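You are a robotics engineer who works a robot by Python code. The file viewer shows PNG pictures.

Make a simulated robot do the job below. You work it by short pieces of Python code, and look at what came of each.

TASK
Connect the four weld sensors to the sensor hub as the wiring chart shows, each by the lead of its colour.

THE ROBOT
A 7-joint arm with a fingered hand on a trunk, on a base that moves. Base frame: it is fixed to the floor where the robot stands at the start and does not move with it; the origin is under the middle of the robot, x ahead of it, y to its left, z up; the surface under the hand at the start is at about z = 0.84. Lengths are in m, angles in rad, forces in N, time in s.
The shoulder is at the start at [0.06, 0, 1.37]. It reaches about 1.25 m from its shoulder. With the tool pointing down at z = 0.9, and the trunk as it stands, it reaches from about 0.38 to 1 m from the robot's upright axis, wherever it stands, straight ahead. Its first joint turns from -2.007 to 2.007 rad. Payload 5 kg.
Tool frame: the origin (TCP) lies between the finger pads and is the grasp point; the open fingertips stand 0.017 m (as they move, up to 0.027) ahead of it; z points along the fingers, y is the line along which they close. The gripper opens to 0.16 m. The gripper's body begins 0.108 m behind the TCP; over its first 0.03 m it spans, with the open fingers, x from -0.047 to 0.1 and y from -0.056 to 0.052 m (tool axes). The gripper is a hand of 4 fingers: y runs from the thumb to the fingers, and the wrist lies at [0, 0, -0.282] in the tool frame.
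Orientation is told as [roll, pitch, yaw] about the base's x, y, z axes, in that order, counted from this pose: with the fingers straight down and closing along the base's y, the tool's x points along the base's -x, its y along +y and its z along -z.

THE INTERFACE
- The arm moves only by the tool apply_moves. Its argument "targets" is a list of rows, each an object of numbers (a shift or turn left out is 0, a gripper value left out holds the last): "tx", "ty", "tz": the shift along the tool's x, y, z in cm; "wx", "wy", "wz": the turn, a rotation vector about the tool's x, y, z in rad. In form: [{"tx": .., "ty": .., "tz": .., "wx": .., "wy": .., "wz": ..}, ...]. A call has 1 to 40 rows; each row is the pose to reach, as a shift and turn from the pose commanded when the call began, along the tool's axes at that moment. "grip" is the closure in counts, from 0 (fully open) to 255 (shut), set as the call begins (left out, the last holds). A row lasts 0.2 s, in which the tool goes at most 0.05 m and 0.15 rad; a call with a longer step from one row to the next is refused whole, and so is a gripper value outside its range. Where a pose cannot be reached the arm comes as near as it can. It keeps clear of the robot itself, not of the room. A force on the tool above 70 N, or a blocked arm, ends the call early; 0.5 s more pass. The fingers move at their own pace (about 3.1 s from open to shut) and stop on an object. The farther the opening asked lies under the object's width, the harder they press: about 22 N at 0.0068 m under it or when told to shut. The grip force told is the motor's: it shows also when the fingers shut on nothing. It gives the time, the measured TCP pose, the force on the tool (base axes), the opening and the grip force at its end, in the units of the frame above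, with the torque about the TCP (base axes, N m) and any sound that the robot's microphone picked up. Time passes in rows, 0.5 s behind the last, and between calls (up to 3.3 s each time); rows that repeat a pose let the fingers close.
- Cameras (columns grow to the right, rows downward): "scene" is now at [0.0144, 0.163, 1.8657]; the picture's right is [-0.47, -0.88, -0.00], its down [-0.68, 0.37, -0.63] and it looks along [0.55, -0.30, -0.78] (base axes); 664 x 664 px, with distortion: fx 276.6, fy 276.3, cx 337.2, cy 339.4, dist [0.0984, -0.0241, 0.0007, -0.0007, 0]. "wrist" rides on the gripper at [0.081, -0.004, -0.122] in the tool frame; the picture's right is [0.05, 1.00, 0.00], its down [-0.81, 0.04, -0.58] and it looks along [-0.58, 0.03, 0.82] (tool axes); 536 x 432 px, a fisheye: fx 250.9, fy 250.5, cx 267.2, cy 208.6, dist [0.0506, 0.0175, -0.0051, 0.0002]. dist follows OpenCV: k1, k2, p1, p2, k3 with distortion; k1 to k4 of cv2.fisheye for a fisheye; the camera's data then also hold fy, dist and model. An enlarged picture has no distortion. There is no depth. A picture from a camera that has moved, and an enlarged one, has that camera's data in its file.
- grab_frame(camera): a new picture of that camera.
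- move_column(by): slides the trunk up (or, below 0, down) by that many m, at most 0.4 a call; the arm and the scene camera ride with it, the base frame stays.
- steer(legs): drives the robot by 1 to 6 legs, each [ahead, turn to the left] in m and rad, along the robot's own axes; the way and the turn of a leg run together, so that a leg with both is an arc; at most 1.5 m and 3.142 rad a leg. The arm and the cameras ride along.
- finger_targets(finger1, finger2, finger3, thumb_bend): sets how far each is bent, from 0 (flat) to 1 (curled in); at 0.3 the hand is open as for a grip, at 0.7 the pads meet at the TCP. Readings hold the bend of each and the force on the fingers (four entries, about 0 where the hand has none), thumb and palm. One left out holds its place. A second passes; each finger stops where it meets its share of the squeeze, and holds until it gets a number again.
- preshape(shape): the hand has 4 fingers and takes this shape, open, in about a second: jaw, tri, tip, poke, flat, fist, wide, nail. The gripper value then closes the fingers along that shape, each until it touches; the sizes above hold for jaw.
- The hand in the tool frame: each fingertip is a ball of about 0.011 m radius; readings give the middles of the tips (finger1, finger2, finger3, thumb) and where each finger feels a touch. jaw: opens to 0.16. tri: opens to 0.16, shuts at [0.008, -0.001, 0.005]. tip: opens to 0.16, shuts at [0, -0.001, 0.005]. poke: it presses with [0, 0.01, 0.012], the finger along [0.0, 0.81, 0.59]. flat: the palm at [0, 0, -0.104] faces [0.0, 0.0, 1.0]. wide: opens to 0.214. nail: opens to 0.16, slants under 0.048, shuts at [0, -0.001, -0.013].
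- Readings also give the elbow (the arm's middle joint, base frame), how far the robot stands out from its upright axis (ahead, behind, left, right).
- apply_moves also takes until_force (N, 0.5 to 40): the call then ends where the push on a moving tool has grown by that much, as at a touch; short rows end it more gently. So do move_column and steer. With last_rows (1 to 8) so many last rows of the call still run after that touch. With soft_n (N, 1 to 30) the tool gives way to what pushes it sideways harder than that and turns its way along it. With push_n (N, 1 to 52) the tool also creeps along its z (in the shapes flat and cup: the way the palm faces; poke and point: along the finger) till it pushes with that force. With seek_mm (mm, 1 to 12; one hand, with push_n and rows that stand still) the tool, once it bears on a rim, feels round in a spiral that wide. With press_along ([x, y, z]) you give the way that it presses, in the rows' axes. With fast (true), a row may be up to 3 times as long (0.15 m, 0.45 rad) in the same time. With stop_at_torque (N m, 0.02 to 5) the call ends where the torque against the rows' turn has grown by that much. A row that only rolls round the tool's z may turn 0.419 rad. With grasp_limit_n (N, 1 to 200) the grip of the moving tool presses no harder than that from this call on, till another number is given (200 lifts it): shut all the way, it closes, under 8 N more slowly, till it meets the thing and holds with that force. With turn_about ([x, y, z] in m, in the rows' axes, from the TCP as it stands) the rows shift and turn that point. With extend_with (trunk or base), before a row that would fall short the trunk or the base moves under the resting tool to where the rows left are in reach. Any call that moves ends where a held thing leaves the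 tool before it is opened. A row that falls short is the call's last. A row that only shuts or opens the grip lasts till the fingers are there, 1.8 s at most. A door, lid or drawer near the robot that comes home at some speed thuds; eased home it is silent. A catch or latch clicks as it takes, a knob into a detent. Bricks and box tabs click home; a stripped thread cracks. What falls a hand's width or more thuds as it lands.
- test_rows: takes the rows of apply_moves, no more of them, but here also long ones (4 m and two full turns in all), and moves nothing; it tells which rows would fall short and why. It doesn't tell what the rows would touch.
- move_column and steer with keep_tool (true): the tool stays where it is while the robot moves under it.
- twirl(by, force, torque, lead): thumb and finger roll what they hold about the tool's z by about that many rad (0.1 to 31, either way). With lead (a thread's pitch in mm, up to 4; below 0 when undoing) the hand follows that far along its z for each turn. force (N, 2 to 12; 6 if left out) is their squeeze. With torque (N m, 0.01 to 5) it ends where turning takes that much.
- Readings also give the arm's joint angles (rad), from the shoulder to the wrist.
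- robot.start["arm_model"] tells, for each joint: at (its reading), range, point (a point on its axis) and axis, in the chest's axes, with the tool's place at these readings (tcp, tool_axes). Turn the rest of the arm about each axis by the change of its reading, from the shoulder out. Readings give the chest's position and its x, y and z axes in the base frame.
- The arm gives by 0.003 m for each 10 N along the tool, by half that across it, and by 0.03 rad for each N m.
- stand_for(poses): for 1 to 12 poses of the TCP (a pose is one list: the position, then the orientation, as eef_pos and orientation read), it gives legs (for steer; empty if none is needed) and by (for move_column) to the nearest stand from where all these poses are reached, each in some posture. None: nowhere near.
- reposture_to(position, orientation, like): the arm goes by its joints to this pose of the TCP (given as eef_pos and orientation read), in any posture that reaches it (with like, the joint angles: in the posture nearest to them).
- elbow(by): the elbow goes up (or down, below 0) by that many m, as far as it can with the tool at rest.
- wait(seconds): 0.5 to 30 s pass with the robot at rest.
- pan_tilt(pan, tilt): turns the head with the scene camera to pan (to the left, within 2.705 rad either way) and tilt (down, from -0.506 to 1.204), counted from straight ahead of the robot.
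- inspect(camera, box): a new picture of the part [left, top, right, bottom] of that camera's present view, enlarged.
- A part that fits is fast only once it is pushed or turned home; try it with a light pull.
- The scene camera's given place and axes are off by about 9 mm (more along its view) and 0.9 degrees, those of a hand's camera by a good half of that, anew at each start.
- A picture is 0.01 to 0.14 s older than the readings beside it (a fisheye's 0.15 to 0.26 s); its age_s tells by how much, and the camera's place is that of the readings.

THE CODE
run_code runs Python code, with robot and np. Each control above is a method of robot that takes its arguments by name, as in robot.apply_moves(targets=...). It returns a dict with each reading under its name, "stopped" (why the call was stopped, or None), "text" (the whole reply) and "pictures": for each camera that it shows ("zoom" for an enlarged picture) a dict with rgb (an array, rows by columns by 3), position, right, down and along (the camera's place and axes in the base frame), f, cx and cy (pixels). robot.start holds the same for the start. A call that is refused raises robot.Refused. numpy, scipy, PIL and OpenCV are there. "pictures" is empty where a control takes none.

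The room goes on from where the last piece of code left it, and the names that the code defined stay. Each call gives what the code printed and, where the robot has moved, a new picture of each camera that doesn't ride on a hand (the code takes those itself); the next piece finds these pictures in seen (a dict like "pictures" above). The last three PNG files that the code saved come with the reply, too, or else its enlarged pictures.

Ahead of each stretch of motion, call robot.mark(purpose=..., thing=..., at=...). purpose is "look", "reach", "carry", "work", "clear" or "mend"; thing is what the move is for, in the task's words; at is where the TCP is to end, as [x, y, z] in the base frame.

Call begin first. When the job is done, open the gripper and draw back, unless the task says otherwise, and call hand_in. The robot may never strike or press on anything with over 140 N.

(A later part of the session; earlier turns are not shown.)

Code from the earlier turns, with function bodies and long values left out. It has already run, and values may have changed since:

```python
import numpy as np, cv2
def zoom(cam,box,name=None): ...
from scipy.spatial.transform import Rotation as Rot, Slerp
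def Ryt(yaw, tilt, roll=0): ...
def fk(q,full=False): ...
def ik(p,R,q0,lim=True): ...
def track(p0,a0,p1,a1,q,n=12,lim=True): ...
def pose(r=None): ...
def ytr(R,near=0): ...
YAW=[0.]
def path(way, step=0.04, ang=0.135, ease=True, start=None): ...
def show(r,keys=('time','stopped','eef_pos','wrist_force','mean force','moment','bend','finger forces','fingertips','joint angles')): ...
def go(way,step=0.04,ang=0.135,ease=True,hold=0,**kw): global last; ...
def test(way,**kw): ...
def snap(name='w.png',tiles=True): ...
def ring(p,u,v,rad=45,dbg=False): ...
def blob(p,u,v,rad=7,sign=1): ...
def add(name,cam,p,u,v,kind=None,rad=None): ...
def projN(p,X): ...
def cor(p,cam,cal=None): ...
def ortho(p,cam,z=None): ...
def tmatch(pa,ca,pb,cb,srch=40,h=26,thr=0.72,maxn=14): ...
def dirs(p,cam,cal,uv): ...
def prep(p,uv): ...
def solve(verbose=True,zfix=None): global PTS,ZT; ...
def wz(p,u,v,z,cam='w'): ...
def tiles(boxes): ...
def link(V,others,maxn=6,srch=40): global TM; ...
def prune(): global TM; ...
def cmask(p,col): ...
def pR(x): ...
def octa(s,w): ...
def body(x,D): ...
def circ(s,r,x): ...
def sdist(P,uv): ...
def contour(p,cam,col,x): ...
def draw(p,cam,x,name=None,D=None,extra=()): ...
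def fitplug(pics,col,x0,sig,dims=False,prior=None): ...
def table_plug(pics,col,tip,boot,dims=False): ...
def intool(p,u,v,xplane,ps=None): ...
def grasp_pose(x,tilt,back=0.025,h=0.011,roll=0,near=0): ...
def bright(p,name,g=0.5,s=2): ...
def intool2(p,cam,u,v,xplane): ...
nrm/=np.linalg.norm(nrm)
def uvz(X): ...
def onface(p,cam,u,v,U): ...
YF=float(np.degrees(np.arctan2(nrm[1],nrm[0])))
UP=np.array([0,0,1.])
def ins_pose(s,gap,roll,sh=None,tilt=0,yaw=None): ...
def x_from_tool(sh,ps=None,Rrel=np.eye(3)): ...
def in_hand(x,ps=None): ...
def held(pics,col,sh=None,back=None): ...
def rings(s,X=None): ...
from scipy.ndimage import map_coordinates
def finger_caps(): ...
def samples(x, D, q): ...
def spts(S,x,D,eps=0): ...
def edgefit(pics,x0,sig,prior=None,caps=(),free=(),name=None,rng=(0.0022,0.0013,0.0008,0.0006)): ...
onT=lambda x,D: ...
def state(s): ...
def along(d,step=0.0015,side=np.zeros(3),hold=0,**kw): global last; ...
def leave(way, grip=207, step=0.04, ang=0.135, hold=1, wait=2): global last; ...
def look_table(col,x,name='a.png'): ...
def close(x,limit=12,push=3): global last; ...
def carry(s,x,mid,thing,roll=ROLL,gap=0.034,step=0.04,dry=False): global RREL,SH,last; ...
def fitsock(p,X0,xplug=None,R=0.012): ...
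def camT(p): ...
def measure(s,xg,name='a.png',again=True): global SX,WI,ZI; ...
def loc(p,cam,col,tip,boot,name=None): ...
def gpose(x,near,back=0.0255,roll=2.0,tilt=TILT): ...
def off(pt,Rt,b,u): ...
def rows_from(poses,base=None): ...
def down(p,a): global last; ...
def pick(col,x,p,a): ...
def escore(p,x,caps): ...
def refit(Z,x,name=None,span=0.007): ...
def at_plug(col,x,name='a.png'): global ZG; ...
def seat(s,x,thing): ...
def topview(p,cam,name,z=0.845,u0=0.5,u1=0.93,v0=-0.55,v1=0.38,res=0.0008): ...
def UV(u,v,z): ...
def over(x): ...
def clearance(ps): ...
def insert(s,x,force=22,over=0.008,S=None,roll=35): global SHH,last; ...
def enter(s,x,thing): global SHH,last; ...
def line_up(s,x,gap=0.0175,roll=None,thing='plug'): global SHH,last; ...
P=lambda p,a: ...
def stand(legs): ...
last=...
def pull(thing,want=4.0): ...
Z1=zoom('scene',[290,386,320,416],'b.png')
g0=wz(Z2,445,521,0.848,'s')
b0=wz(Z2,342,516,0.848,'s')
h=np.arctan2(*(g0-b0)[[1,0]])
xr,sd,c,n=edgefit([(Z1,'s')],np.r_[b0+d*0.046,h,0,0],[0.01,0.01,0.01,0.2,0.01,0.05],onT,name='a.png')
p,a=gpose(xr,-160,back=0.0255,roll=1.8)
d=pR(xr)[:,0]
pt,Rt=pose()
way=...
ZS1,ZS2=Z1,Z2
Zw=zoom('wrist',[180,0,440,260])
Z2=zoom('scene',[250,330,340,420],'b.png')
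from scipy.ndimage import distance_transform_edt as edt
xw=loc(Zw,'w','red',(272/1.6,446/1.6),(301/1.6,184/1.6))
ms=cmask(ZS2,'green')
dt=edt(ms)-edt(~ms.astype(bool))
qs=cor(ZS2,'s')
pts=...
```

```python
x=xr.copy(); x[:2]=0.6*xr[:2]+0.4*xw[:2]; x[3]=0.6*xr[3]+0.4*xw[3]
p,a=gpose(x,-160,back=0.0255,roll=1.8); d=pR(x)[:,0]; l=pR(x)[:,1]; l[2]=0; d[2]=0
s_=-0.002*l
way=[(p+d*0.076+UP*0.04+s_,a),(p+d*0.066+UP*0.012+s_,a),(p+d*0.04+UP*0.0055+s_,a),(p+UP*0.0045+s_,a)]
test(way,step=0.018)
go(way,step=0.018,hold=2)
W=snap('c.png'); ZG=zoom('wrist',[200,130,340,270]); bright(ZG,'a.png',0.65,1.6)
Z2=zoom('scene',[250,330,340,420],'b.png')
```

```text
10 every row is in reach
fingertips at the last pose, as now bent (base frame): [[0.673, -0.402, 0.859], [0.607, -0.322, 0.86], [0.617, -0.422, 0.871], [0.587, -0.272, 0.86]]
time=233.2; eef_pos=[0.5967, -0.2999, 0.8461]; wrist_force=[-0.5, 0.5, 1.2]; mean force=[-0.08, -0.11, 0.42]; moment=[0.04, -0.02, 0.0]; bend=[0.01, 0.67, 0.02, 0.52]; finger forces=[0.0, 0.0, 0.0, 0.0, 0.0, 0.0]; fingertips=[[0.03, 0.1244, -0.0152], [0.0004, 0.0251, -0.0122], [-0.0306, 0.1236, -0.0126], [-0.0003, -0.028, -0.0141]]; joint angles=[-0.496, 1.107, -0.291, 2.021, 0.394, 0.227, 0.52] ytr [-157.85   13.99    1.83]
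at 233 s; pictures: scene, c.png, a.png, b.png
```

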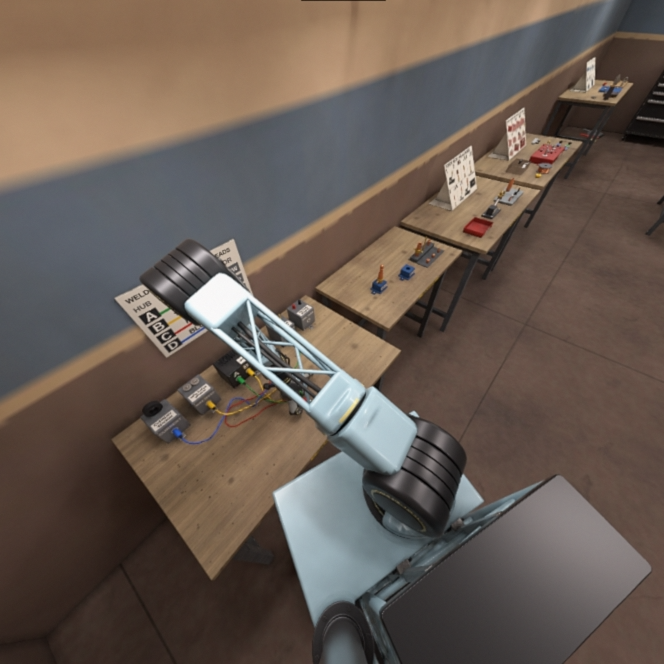

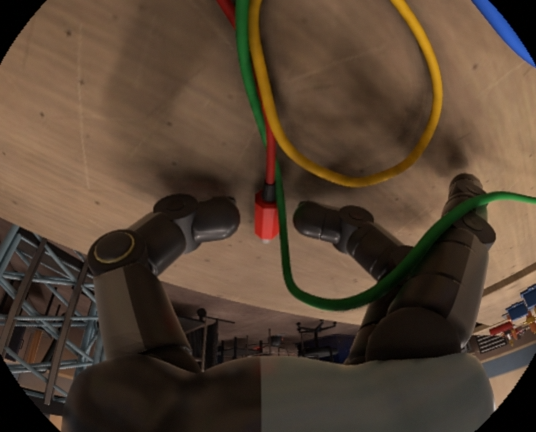

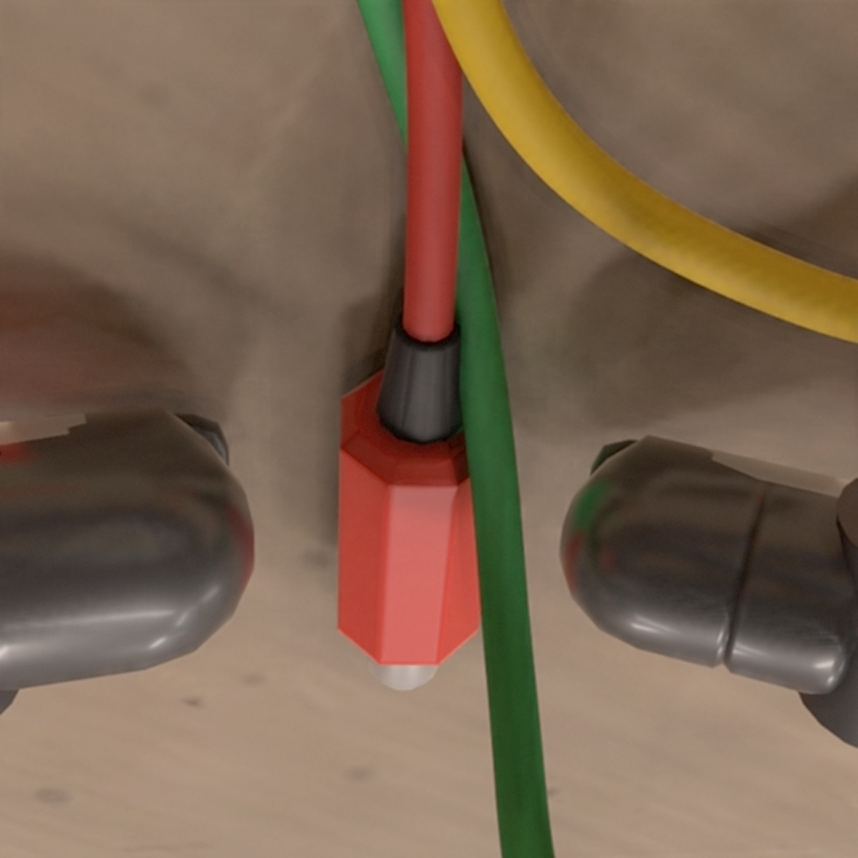

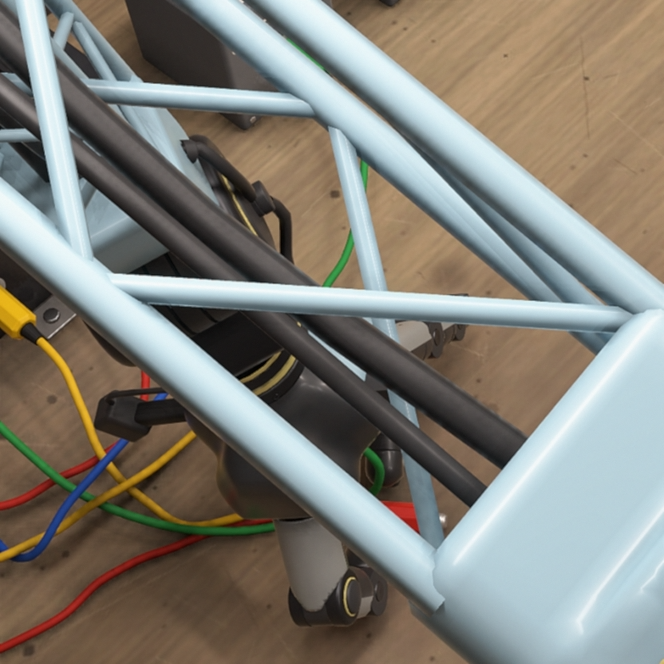

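```python
ZH=zoom('wrist',[225,140,335,290]); bright(ZH,'a.png',0.65,1.6); q=cor(ZH,'w'); im=ZH['rgb'].astype(float); print(im.shape,q['f'])
pt,Rt=pose()
gch=(im[...,1]+8)/(im[...,0]+im[...,1]+im[...,2]+24)
def width(ch,row,c0,c1):
    s=ch[row-2:row+3,c0:c1].mean(0); j=s.argmax(); hi=s[j]; 
    L=j
    while L>0 and s[L]>hi-0.5*(hi-np.min(s[max(0,j-45):j+1])): L-=1
    R=j
    while R<len(s)-1 and s[R]>hi-0.5*(hi-np.min(s[j:j+45])): R+=1
    g=np.abs(np.gradient(s)); f=lambda k:(np.arange(k-3,k+4)*g[k-3:k+4]**2).sum()/(g[k-3:k+4]**2).sum()
    return c0+f(L),c0+f(R)
for row in range(200,530,20):
    try:
        L,R=width(gch,row,200,400); c=(L+R)/2
        dirv=(c-q['cx'])/q['f']*q['right']+(row-q['cy'])/q['f']*q['down']+q['along']; depth=0.005*q['f']/(R-L)
        X=q['position']+dirv*depth
        print(row,round(L,1),round(R-L,1),'tool',(Rt.T@(X-pt)).round(4),'plug',(pR(x).T@(X-x[:3])+[0,0,0.0083]).round(4))
    except Exception as e: print(row,e)
rch=(im[...,0]+8)/(im.sum(2)+24)
for row in (100,120,140,160):
    L,R=width(rch,row,150,300); c=(L+R)/2; dirv=(c-q['cx'])/q['f']*q['right']+(row-q['cy'])/q['f']*q['down']+q['along']; X=q['position']+dirv*0.005*q['f']/(R-L)
    print('red',row,round(R-L,1),(pR(x).T@(X-x[:3])+[0,0,0.0083]).round(4))
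```

```text
(536, 536, 3) 853.8
200 249.5 29.0 tool [ 0.0116  0.008  -0.0039] plug [-0.0359  0.0085  0.0075]
220 252.6 28.1 tool [ 0.0061  0.009  -0.0018] plug [-0.03    0.0095  0.0068]
240 255.2 27.5 tool [ 0.0015  0.0099 -0.0014] plug [-0.0255  0.0104  0.0075]
260 257.9 26.6 tool [-0.0046  0.0109  0.0009] plug [-0.019   0.0114  0.0069]
280 259.8 26.3 tool [-0.0088  0.0116  0.0001] plug [-0.0152  0.012   0.0086]
300 261.3 26.3 tool [-0.0118  0.012  -0.0022] plug [-0.0128  0.0124  0.0116]
320 262.5 26.8 tool [-0.0129  0.0121 -0.0066] plug [-0.0128  0.0124  0.0162]
340 264.3 27.0 tool [-0.0151  0.0125 -0.0097] plug [-0.0114  0.0126  0.0197]
360 266.2 27.0 tool [-0.0181  0.013  -0.0119] plug [-0.009   0.0131  0.0225]
380 267.7 27.6 tool [-0.0187  0.0131 -0.0165] plug [-0.0095  0.013   0.0271]
400 269.3 27.9 tool [-0.0206  0.0134 -0.0196] plug [-0.0084  0.0132  0.0306]
420 270.7 28.4 tool [-0.0217  0.0135 -0.0234] plug [-0.0083  0.0133  0.0346]
440 272.4 28.8 tool [-0.0228  0.0137 -0.027 ] plug [-0.0081  0.0134  0.0384]
460 274.6 29.3 tool [-0.0237  0.014  -0.0307] plug [-0.0082  0.0135  0.0421]
480 277.7 30.3 tool [-0.0226  0.0141 -0.0358] plug [-0.0105  0.0135  0.0469]
500 282.7 32.0 tool [-0.0191  0.0142 -0.0425] plug [-0.0154  0.0134  0.0525]
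520 290.3 37.7 tool [-0.0045  0.013  -0.0571] plug [-0.0332  0.0119  0.0631]
red 100 30.9 [-0.0525  0.0023  0.0012]
red 120 30.8 [-0.0501  0.0023  0.0033]
red 140 31.5 [-0.0502  0.0019  0.0082]
red 160 21.6 [-0.0047  0.0061 -0.0348]
at 233 s; pictures: a.png
```

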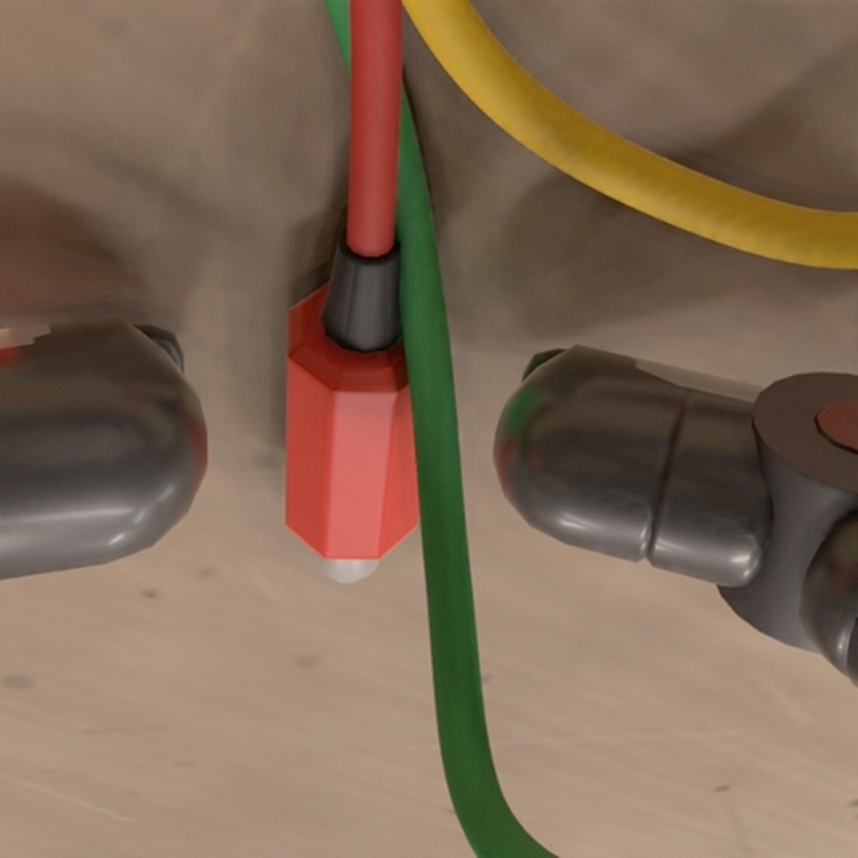

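```python
x=at_plug('red',x,'a.png'); p,a=gpose(x,-160,back=0.0245,roll=1.8); print(pose()[1].T@(p-pose()[0]),a)
```

```text
plug [ 0.5781 -0.3094  0.8478] [-157.4184   -0.4059    2.879 ] 36.0 [81] score 2.18 in hand [-0.0206  0.0019  0.0035] [  0.4333 -14.4066   1.149 ]
[0.0015 0.0024 0.0044] (np.float64(-157.41842684328853), 14, 1.8)
at 233 s; pictures: a.png
```

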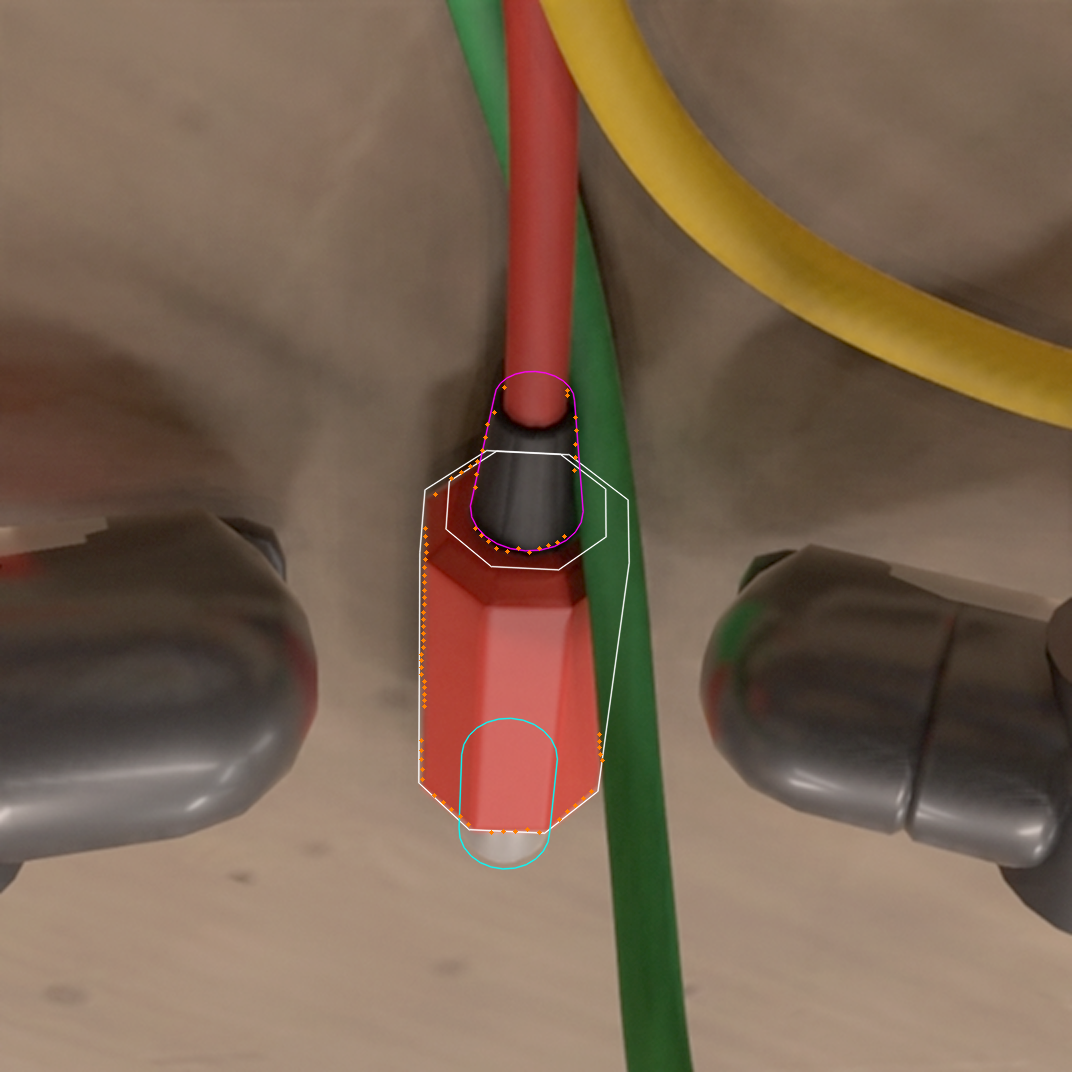

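```python
qw=cor(Zw,'w'); imw=Zw['rgb'].astype(float); gw=(imw[...,1]+8)/(imw.sum(2)+24)
def width2(im,row,c0,c1):
    s=im[row-1:row+2,c0:c1].mean(0)**1.0; g=s[:,1]-0.5*(s[:,0]+s[:,2]); j=g.argmax()
    gr=np.linalg.norm(np.gradient(np.sqrt(s),axis=0),axis=1)
    L=j
    while g[L]>0.4*g[j]: L-=1
    R=j
    while g[R]>0.4*g[j]: R+=1
    f=lambda k:(np.arange(k-3,k+4)*gr[k-3:k+4]**2).sum()/(gr[k-3:k+4]**2).sum()
    return c0+f(L),c0+f(R)
Ds=[]
for px,z in (((335,320),0.856),((336,370),0.866),((337,420),0.877)):
    X=wz(Zw,px[0]/1.6,px[1]/1.6,z,'w'); dep=(X-qw['position'])@qw['along']
    L,R=width(gw,int(px[1]/1.6),int(px[0]/1.6)-25,int(px[0]/1.6)+25); L2,R2=width2(imw,int(px[1]/1.6),int(px[0]/1.6)-25,int(px[0]/1.6)+25)
    print(px,round((R-L)*dep/qw['f'],5),round((R2-L2)*dep/qw['f'],5)); Ds.append((R2-L2)*dep/qw['f'])
q=cor(ZH,'w'); im=ZH['rgb'].astype(float)
for D_ in (0.0045,np.mean(Ds)):
  print(D_)
  for row in range(200,480,30):
    L,R=width2(im,row,200,400); c=(L+R)/2
    dirv=(c-q['cx'])/q['f']*q['right']+(row-q['cy'])/q['f']*q['down']+q['along']; X=q['position']+dirv*D_*q['f']/(R-L)
    print(row,round(R-L,1),'plug',(pR(x).T@(X-x[:3])+[0,0,0.0083]).round(4))
```

```text
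(335, 320) 0.00514 0.0051
(336, 370) 0.0045 0.00467
(337, 420) 0.00437 0.00463
0.0045
200 28.2 plug [-0.0409  0.0058  0.0147]
230 28.3 plug [-0.0382  0.0066  0.0187]
260 27.6 plug [-0.0323  0.0076  0.0199]
290 27.4 plug [-0.0284  0.0083  0.0231]
320 27.8 plug [-0.0271  0.0087  0.0282]
350 28.2 plug [-0.0257  0.0092  0.033 ]
380 28.7 plug [-0.0245  0.0097  0.0378]
410 29.4 plug [-0.0242  0.01    0.0429]
440 29.9 plug [-0.0235  0.0104  0.0475]
470 31.1 plug [-0.025   0.0107  0.0531]
0.004798980692281279
200 28.2 plug [-0.0343  0.0064  0.0085]
230 28.3 plug [-0.0315  0.0072  0.0128]
260 27.6 plug [-0.0251  0.0083  0.0141]
290 27.4 plug [-0.021   0.009   0.0175]
320 27.8 plug [-0.0196  0.0095  0.0229]
350 28.2 plug [-0.0181  0.01    0.028 ]
380 28.7 plug [-0.0168  0.0105  0.0331]
410 29.4 plug [-0.0165  0.0109  0.0385]
440 29.9 plug [-0.0157  0.0113  0.0435]
470 31.1 plug [-0.0173  0.0116  0.0494]
at 233 s; pictures: none, as the robot has not moved
```

```python
p,a=gpose(x,-160,back=0.024,roll=1.8)
down(p,a); x=at_plug('red',x,'a.png'); sh,an=in_hand(x)
if abs(sh[0]+0.0215)<0.0035 and abs(sh[1])<0.005 and abs(an[0])<5 and last['stopped']:
    close(x); x=at_plug('red',x,'b.png')
ZH=zoom('wrist',[225,150,335,290]); bright(ZH,'c.png',0.65,1.6)
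```

```text
time=235.0; stopped=stopped in row 7: the force on the tool changed by as much as was asked; the commanded pose now lies on the row's line, as far along as the tool got; eef_pos=[0.597, -0.3012, 0.8407]; wrist_force=[0.1, 0.7, 1.2]; moment=[0.04, -0.01, -0.05]; bend=[0.01, 0.67, 0.02, 0.53]; finger forces=[0.1, 0.1, 0.1, 0.1, 1.3, 0.1]; fingertips=[[0.03, 0.1244, -0.0152], [0.0004, 0.0251, -0.0122], [-0.0306, 0.1236, -0.0126], [-0.0003, -0.028, -0.0141]]; joint angles=[-0.492, 1.117, -0.288, 2.012, 0.391, 0.222, 0.515] ytr [-157.22   14.04    1.83]
[None, None, None, [0.0077, -0.0197, -0.0024]]
plug [ 0.5783 -0.3077  0.8479] [-157.5197   -0.1694   -0.0796] 33.3 [80] score 2.38 in hand [-0.0209 -0.001  -0.0023] [ -0.3154 -14.2043  -1.9904]
time=237.6; eef_pos=[0.598, -0.3032, 0.841]; wrist_force=[0.4, -1.1, 3.3]; mean force=[0.61, -1.12, 3.94]; moment=[-0.42, -0.33, -0.05]; bend=[0.08, 0.73, 0.18, 0.57]; finger forces=[4.2, 10.7, 0.0, 0.0, 10.8, 0.0]; fingertips=[[0.0301, 0.1186, -0.0093], [0.0, 0.0147, -0.0112], [-0.0298, 0.1034, 0.0008], [-0.0005, -0.0198, -0.0137]]; joint angles=[-0.497, 1.117, -0.291, 2.018, 0.394, 0.202, 0.52] ytr [-157.31   13.82    2.67]
[[0.0313, 0.1177, -0.001], [0.0001, 0.0055, -0.0118], None, [0.0009, -0.0089, -0.0117]] 0.0104 12.5
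plug [ 0.5788 -0.3093  0.848 ] [-155.9696   -0.123     0.7789] 28.0 [49] score 1.76 in hand [-0.0212 -0.0015 -0.0021] [  1.3715 -14.005   -1.5633]
at 238 s; pictures: scene, a.png, b.png, c.png
```

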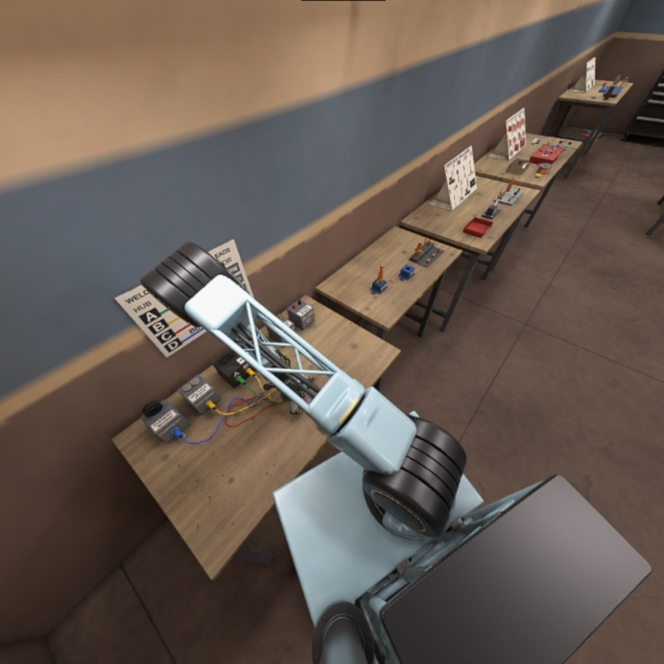

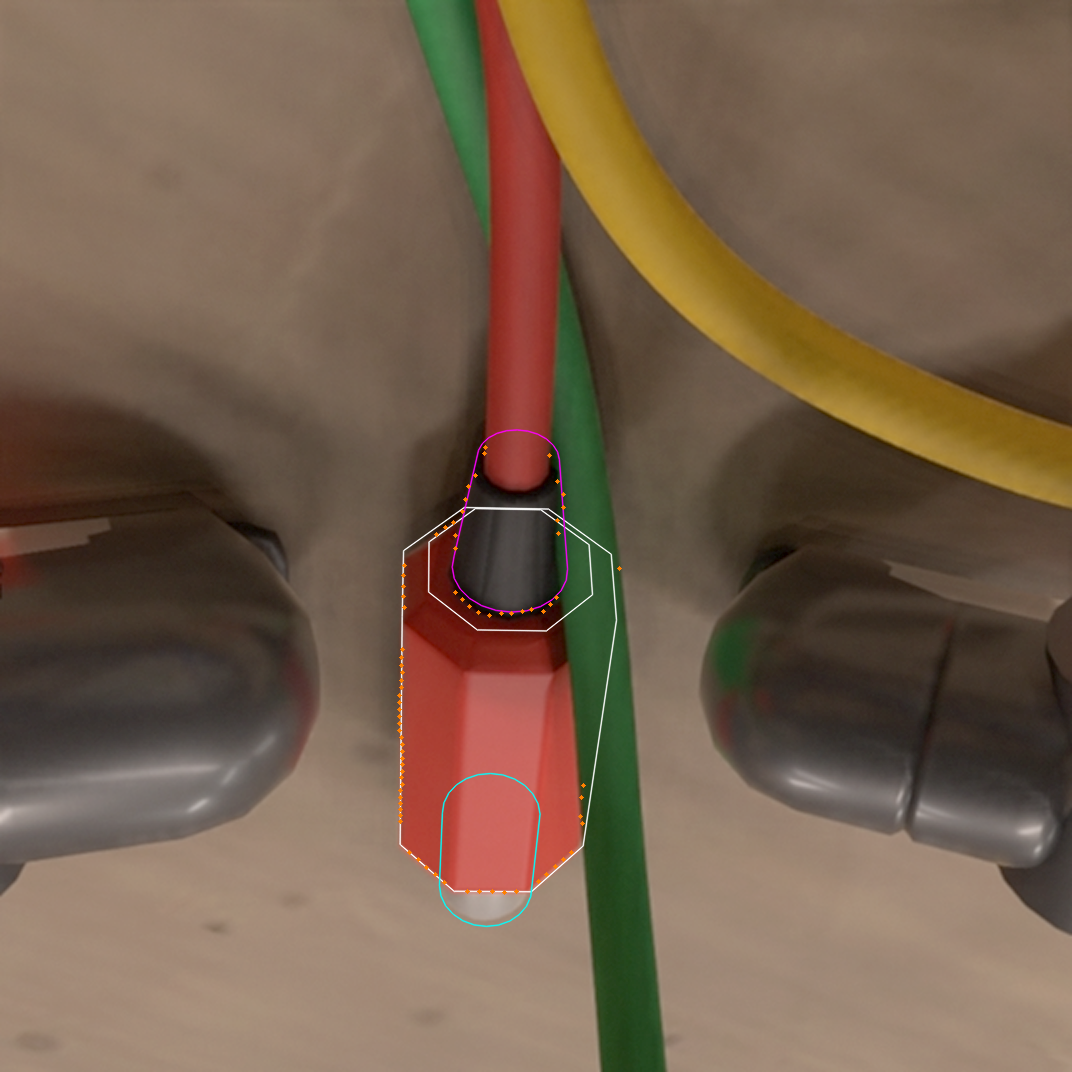

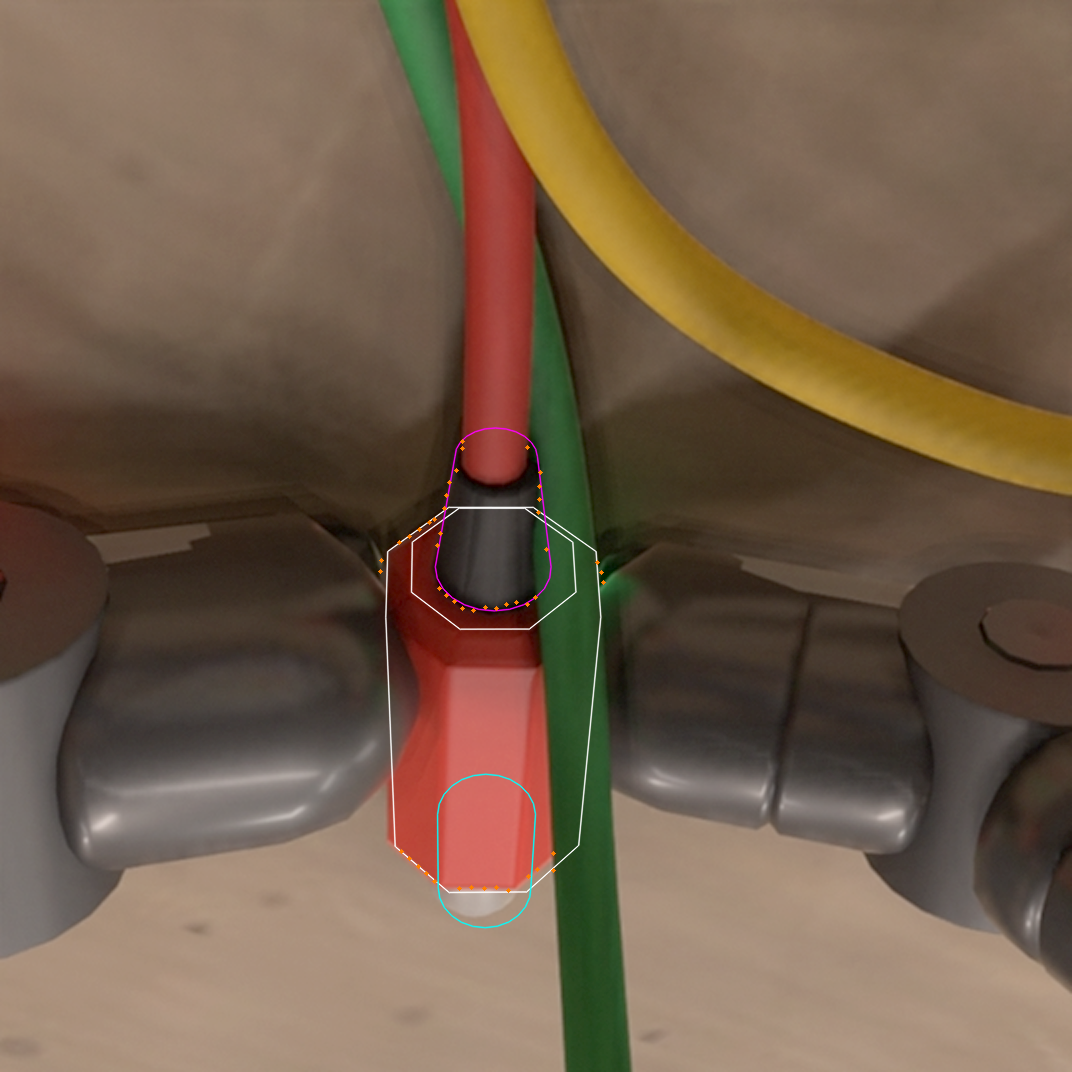

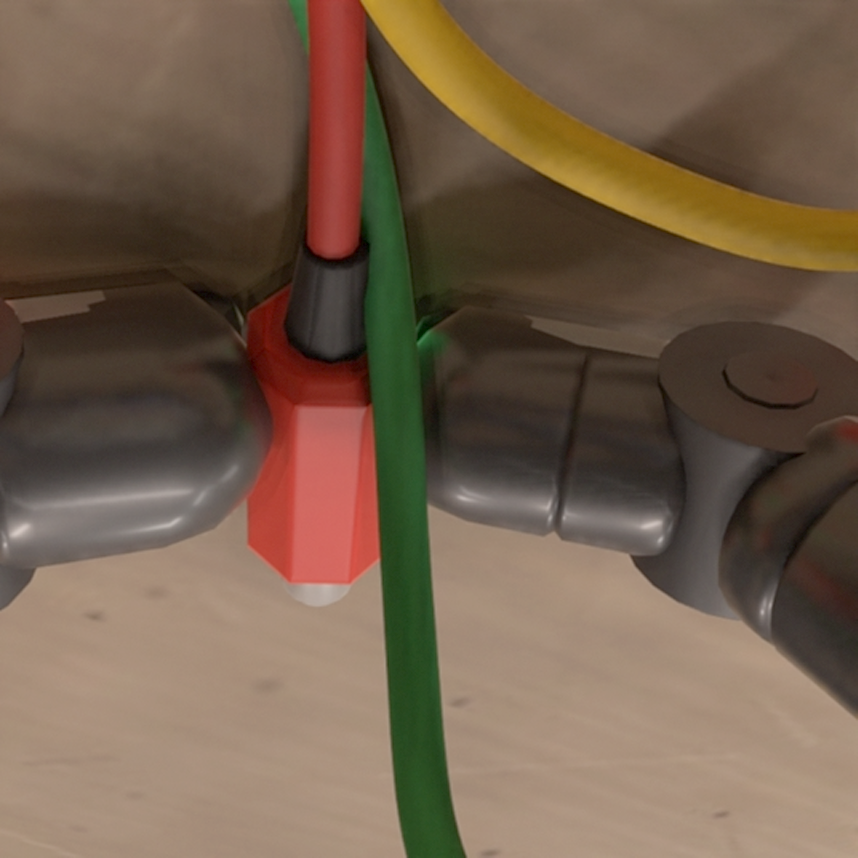

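```python
xg=x.copy(); xg[3]-=np.radians(1.8); xg[:3]-=pR(xg)[:,1]*0.0005; ZGr=ZG
pt,Rt=pose(); SH,an=in_hand(xg); a0=ytr(Rt,YAW[0]); d=pR(xg)[:,0]; print(SH,an,a0)
way=[(pt+UP*0.014+d*0.018,tuple(a0)),(UV(0.605,-0.197,0.868),(-150,14,4)),(UV(0.595,-0.27,0.90),(-110,14,11)),(UV(0.64,-0.35,0.925),(-70,14,19)),(UV(0.70,-0.405,0.925),(-45,14,25))]
st=(pt+UP*0.006+d*0.002,Rt); ps=[st]+path(way,step=0.03,start=st)
t=robot.test_rows(targets=rows_from(ps))['text']; print(len(ps),t); clearance(ps)
assert t.startswith('every row')
robot.mark(purpose='carry',thing='red lead: plug to the voltage sensor',at=[float(v) for v in ins_pose('volt',0,34,SH,tilt=14)[0]])
last=robot.apply_moves(targets=rows_from(ps),grasp_limit_n=200); YAW[0]=ytr(pose()[1],-45)[0]; show(last); print(last.get('touch'))
W=snap('a.png'); Z2=zoom('scene',[205,320,335,450],'b.png')
SO=zoom('scene',[135,270,385,520]); topview(SO,'s','c.png')
```

```text
[-0.0212 -0.002  -0.0021] [ -0.4814 -13.9245  -2.0067] [-157.3076   13.8236    2.6707]
19 every row is in reach
fingertips at the last pose, as now bent (base frame): [[0.646, -0.454, 0.973], [0.596, -0.543, 0.937], [0.678, -0.507, 0.97], [0.573, -0.565, 0.925]]
u,v,z [ 0.649 -0.164  0.847] yaw -157.0 table -0.013 face 0.148
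u,v,z [ 0.615 -0.188  0.863] yaw -154.0 table 0.005 face 0.177
u,v,z [ 0.597 -0.218  0.879] yaw -140.0 table 0.024 face 0.18
u,v,z [ 0.593 -0.244  0.89 ] yaw -125.0 table 0.04 face 0.177
u,v,z [ 0.595 -0.269  0.9  ] yaw -111.0 table 0.054 face 0.176
u,v,z [ 0.605 -0.297  0.911] yaw -96.0 table 0.07 face 0.175
u,v,z [ 0.623 -0.326  0.922] yaw -82.0 table 0.079 face 0.177
u,v,z [ 0.645 -0.356  0.925] yaw -67.0 table 0.079 face 0.191
u,v,z [ 0.678 -0.387  0.925] yaw -53.0 table 0.076 face 0.179
u,v,z [ 0.7   -0.405  0.925] yaw -45.0 table 0.074 face 0.17
time=241.8; eef_pos=[0.5938, -0.5498, 0.9197]; wrist_force=[-0.6, -0.5, -0.1]; moment=[0.0, -0.02, 0.0]; bend=[0.27, 0.73, 0.16, 0.57]; finger forces=[0.0, 19.2, 0.0, 0.1, 18.7, 0.0]; fingertips=[[0.0303, 0.0943, 0.0043], [0.0, 0.0147, -0.0112], [-0.0304, 0.1056, -0.0002], [0.0008, -0.0187, -0.0139]]; joint angles=[0.271, 1.023, -0.201, 1.899, -1.644, -0.635, 0.017] ytr [-45.51  13.05  25.03]
[None, [0.0003, 0.0068, -0.0123], None, [0.0011, -0.01, -0.0111]]
at 242 s; pictures: scene, a.png, b.png, c.png
```

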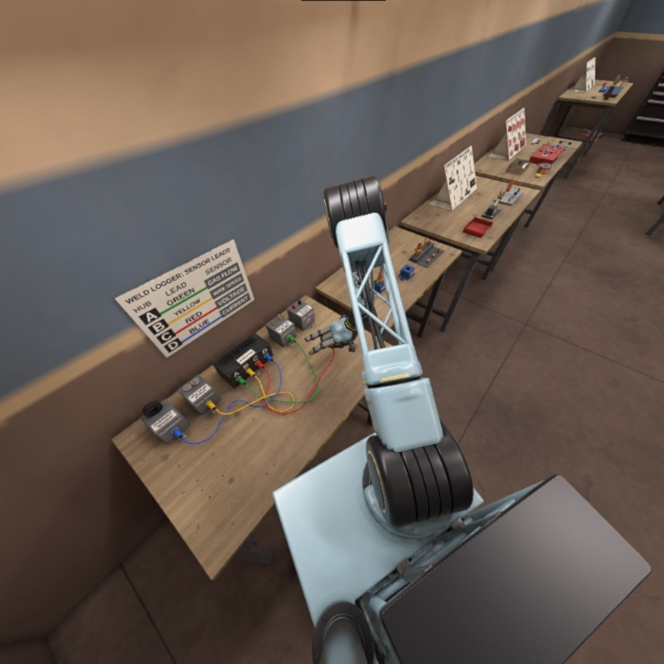

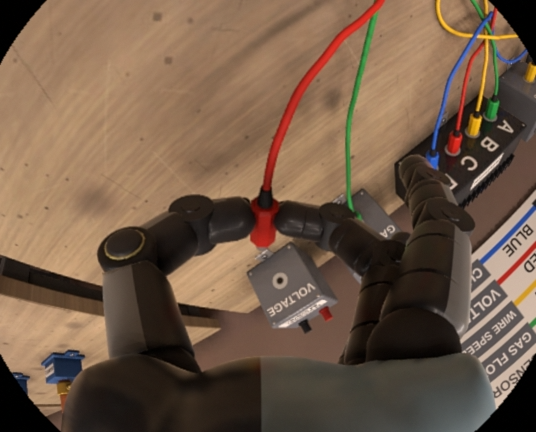

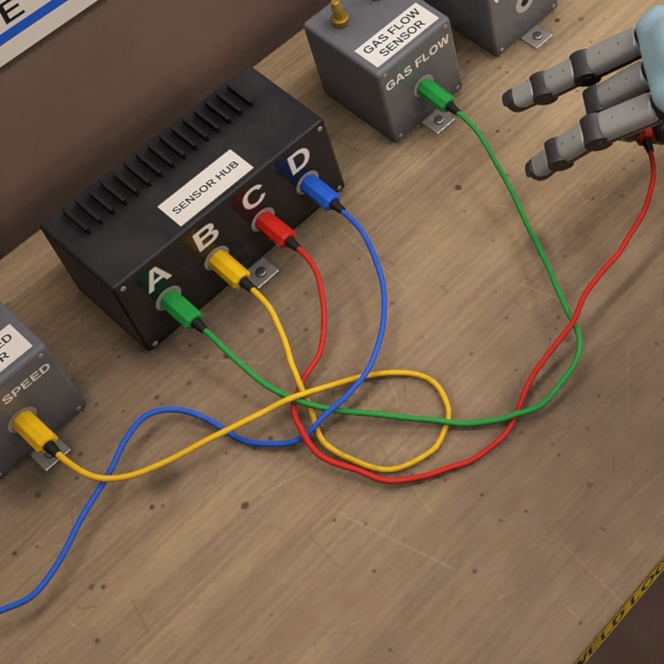

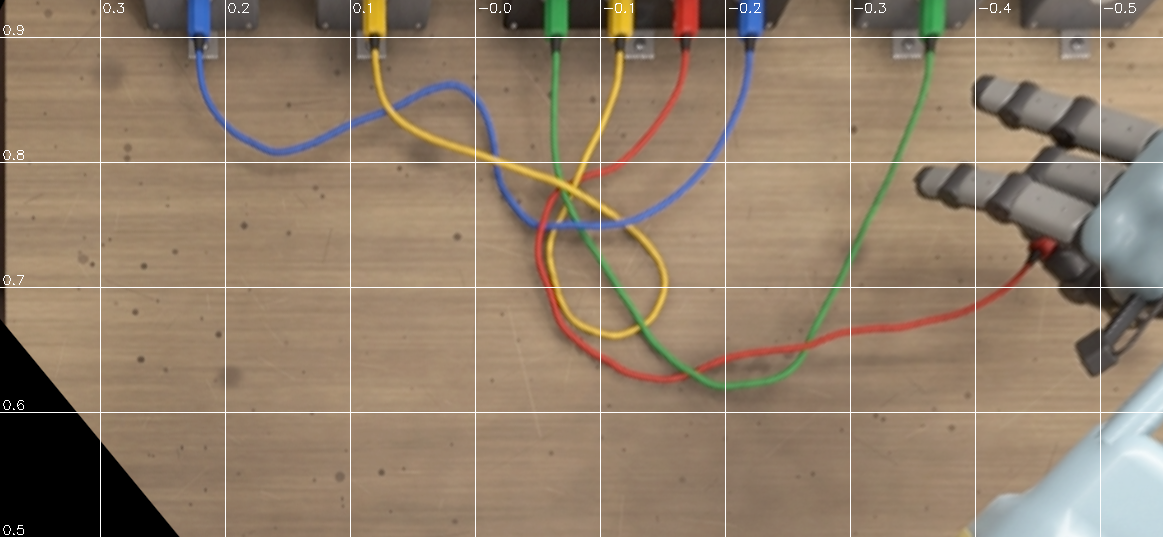

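```python
ZG=ZGr
p,a=ins_pose('volt',0.032,34,SH,tilt=14,yaw=YF+0.5); print(uvz(p))
way=[(UV(0.755,-0.445,0.912),(-27,14,30)),(UV(0.80,-0.468,0.895),(-15,14,33)),(p-nrm*0.02+UP*0.004,(a[0],14,34)),(p,a)]
ps=path(way,step=0.03); clearance(ps)
pi,ai=ins_pose('volt',-0.008,34,SH,tilt=14)
print(robot.test_rows(targets=rows_from(ps+[(pi,Ryt(*ai))]))['text'])
X,th=np.array([0.122,-0.0378]),-0.613; Rb=Rot.from_euler('z',th).as_matrix(); o=np.r_[0.1179,-0.0371+0.0012,0.0064]
q=np.array(last['joint angles'])
for p_,R_ in ps[1::2]+[(pi,Ryt(*ai))]:
    q,e=ik(Rb.T@(p_-o),Rb.T@R_,q); print(q.round(2),round(e,4))
```

```text
[ 0.8548 -0.4768  0.8803]
u,v,z [ 0.711 -0.413  0.919] yaw -42.0 table 0.068 face 0.165
u,v,z [ 0.753 -0.444  0.912] yaw -28.0 table 0.057 face 0.147
u,v,z [ 0.799 -0.468  0.895] yaw -15.0 table 0.037 face 0.062
u,v,z [ 0.845 -0.477  0.882] yaw -12.0 table 0.023 face 0.02
every row is in reach
fingertips at the last pose, as now bent (base frame): [[0.757, -0.574, 0.925], [0.764, -0.657, 0.899], [0.812, -0.588, 0.947], [0.757, -0.685, 0.882]]
[ 0.26  1.1  -0.25  1.71 -1.85 -0.8   0.1 ] 0.0
[ 0.25  1.24 -0.3   1.39 -2.05 -1.03  0.18] 0.0
[ 0.25  1.39 -0.31  1.06 -2.14 -1.21  0.28] 0.0
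[ 0.24  1.45 -0.31  0.94 -2.15 -1.24  0.35] 0.0
[ 0.24  1.52 -0.32  0.77 -2.15 -1.28  0.46] 0.0
at 242 s; pictures: scene
```

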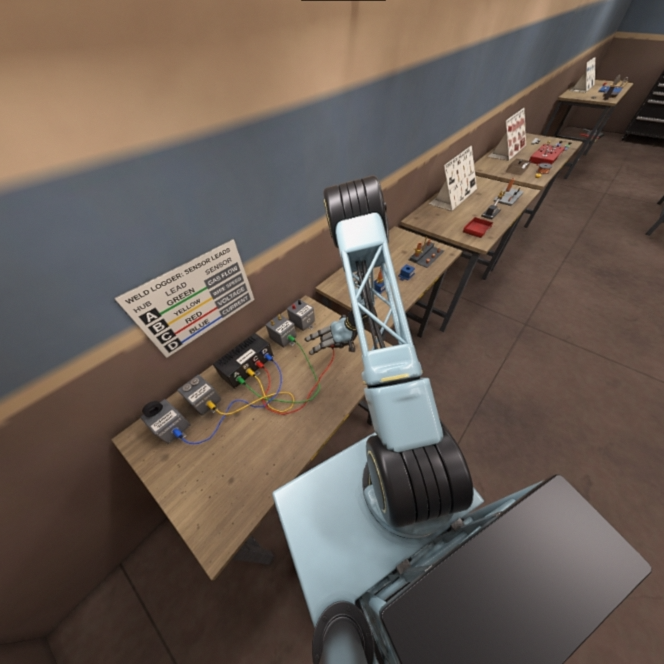

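```python
go(way[:2],step=0.03)
if np.linalg.norm(last['wrist_force'])<2.5:
    go(way[2:],step=0.02,until_force=3.5)
    if not last['stopped']:
        last=robot.finger_targets(finger1=0.0,finger3=0.0); show(last); print(last.get('touch'))
        xh=measure('volt',xg); print(in_hand(xh))
Z2=zoom('scene',[205,320,335,450],'c.png')
```

```text
time=243.9; eef_pos=[0.6756, -0.6333, 0.8969]; wrist_force=[0.1, 0.6, 0.4]; moment=[0.03, -0.03, -0.04]; bend=[0.27, 0.73, 0.16, 0.58]; finger forces=[0.1, 19.1, 0.0, 0.0, 18.1, 0.1]; fingertips=[[0.0303, 0.0943, 0.0043], [0.0, 0.0147, -0.0112], [-0.0304, 0.1056, -0.0002], [0.0008, -0.0187, -0.0139]]; joint angles=[0.267, 1.319, -0.29, 1.216, -2.133, -1.138, 0.229] ytr [-15.04  14.16  33.27]
time=246.6; eef_pos=[0.7283, -0.6544, 0.8783]; wrist_force=[0.3, 0.7, -0.9]; moment=[-0.02, -0.02, -0.02]; bend=[0.27, 0.73, 0.16, 0.58]; finger forces=[0.0, 19.2, 0.1, 0.0, 18.1, 0.0]; fingertips=[[0.0303, 0.0943, 0.0043], [0.0, 0.0147, -0.0112], [-0.0304, 0.1056, -0.0002], [0.0008, -0.0187, -0.0139]]; joint angles=[0.262, 1.436, -0.281, 0.948, -2.187, -1.232, 0.356] ytr [-12.06  14.    33.97]
time=247.5; eef_pos=[0.7281, -0.6544, 0.8786]; wrist_force=[1.1, 0.5, 0.3]; mean force=[-0.11, 0.39, -0.22]; moment=[0.0, 0.0, -0.03]; bend=[0.05, 0.73, 0.12, 0.58]; finger forces=[0.0, 19.1, 0.1, 0.0, 18.2, 0.1]; fingertips=[[0.0304, 0.1212, -0.0106], [0.0, 0.0147, -0.0112], [-0.0294, 0.112, -0.0036], [0.0008, -0.0187, -0.0139]]; joint angles=[0.262, 1.435, -0.279, 0.949, -2.185, -1.23, 0.354] ytr [-11.99  14.14  33.96]
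[None, [0.0, 0.0073, -0.0099], None, [0.0003, -0.0104, -0.0105]]
socket [-0.0009  0.0027 -0.0003] n 59 rms 0.34
moved in hand [-0.     -0.0003  0.0003] [-0.7645  0.35    0.343 ] cost 24.5 [59]
angles [-13.4032   0.2236  32.4589] tip-socket [-0.0178 -0.0013 -0.0005]
(array([-0.0204, -0.0003, -0.0021]), array([ -1.0773, -13.1587,  -1.7556]))
at 248 s; pictures: scene, b.png, a.png, c.png
```

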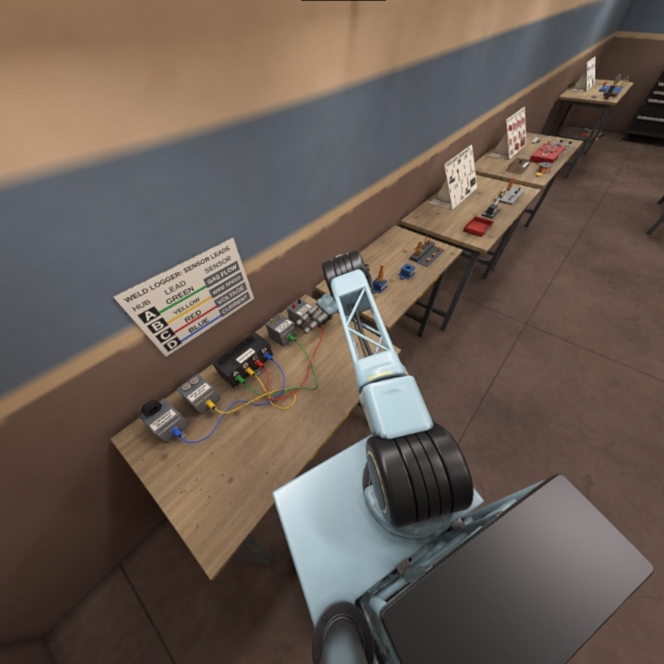

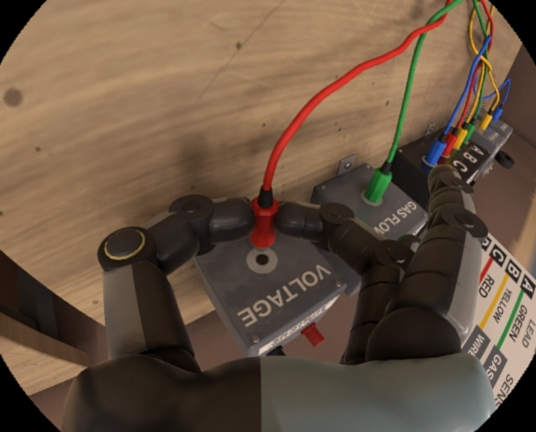

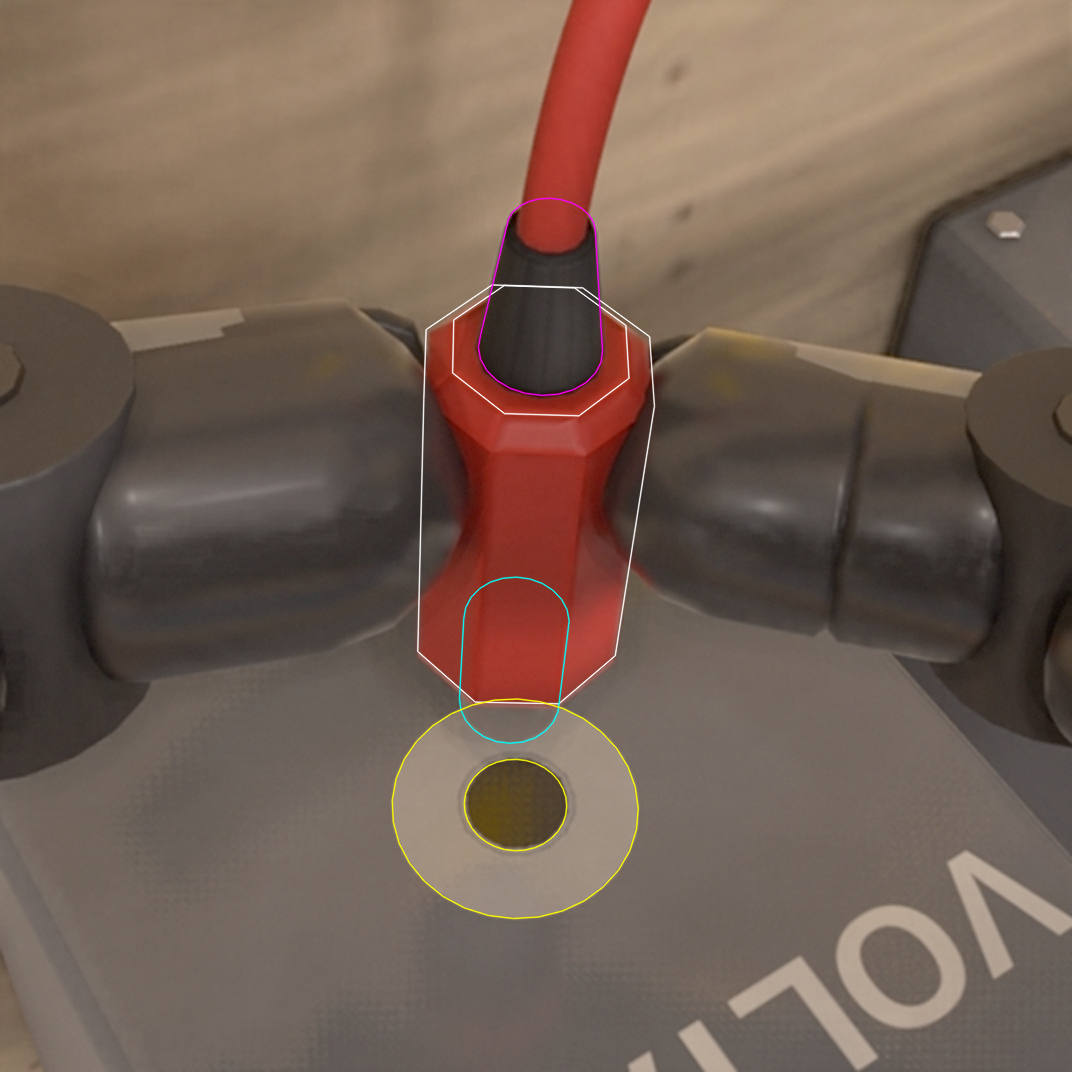

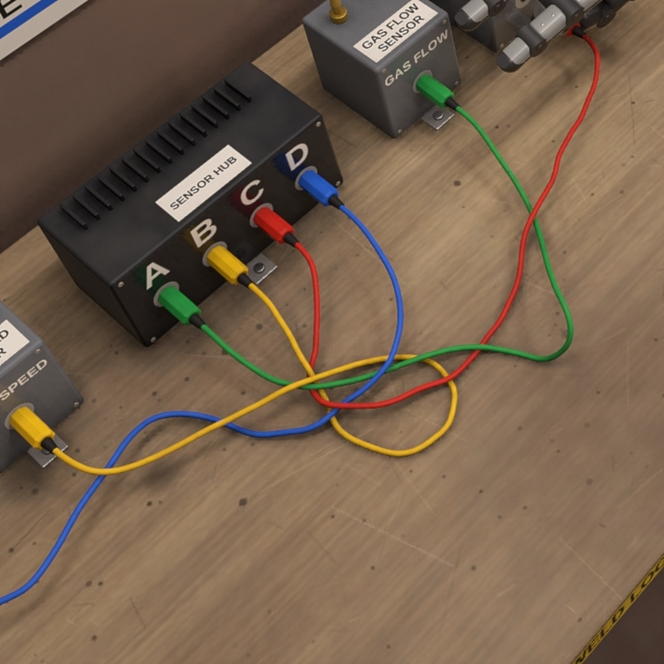

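```python
line_up('volt',xh,thing='red plug')
xh=measure('volt',xg)
Zc=zoom('wrist',[240,228,284,272]); bright(Zc,'c.png',0.6,1.5)
pt,Rt=pose(); print('finger3 tip',uvz(pt+Rt@np.array(last['fingertips'][2])))
```

```text
time=248.9; eef_pos=[0.7409, -0.6573, 0.8787]; wrist_force=[1.3, -0.4, -0.8]; mean force=[0.3, 0.1, -0.2]; moment=[0.01, -0.01, -0.07]; bend=[0.02, 0.73, 0.11, 0.58]; finger forces=[0.1, 19.1, 0.0, 0.0, 18.0, 0.1]; fingertips=[[0.0303, 0.1241, -0.0141], [0.0, 0.0147, -0.0112], [-0.0294, 0.112, -0.0036], [0.0008, -0.0187, -0.0139]]; joint angles=[0.25, 1.456, -0.288, 0.895, -2.192, -1.248, 0.389] ytr [-11.93  13.54  33.69]
socket [-0.0004  0.003  -0.0015] n 51 rms 0.46
moved in hand [-0.0001 -0.0002  0.0001] [-0.7391  0.5871 -1.2797] cost 23.5 [59]
angles [-12.944    0.1458  30.4811] tip-socket [-0.0043 -0.0004  0.0004]
finger3 tip [ 0.8945 -0.389   0.9495]
at 249 s; pictures: scene, b.png, a.png, c.png
```

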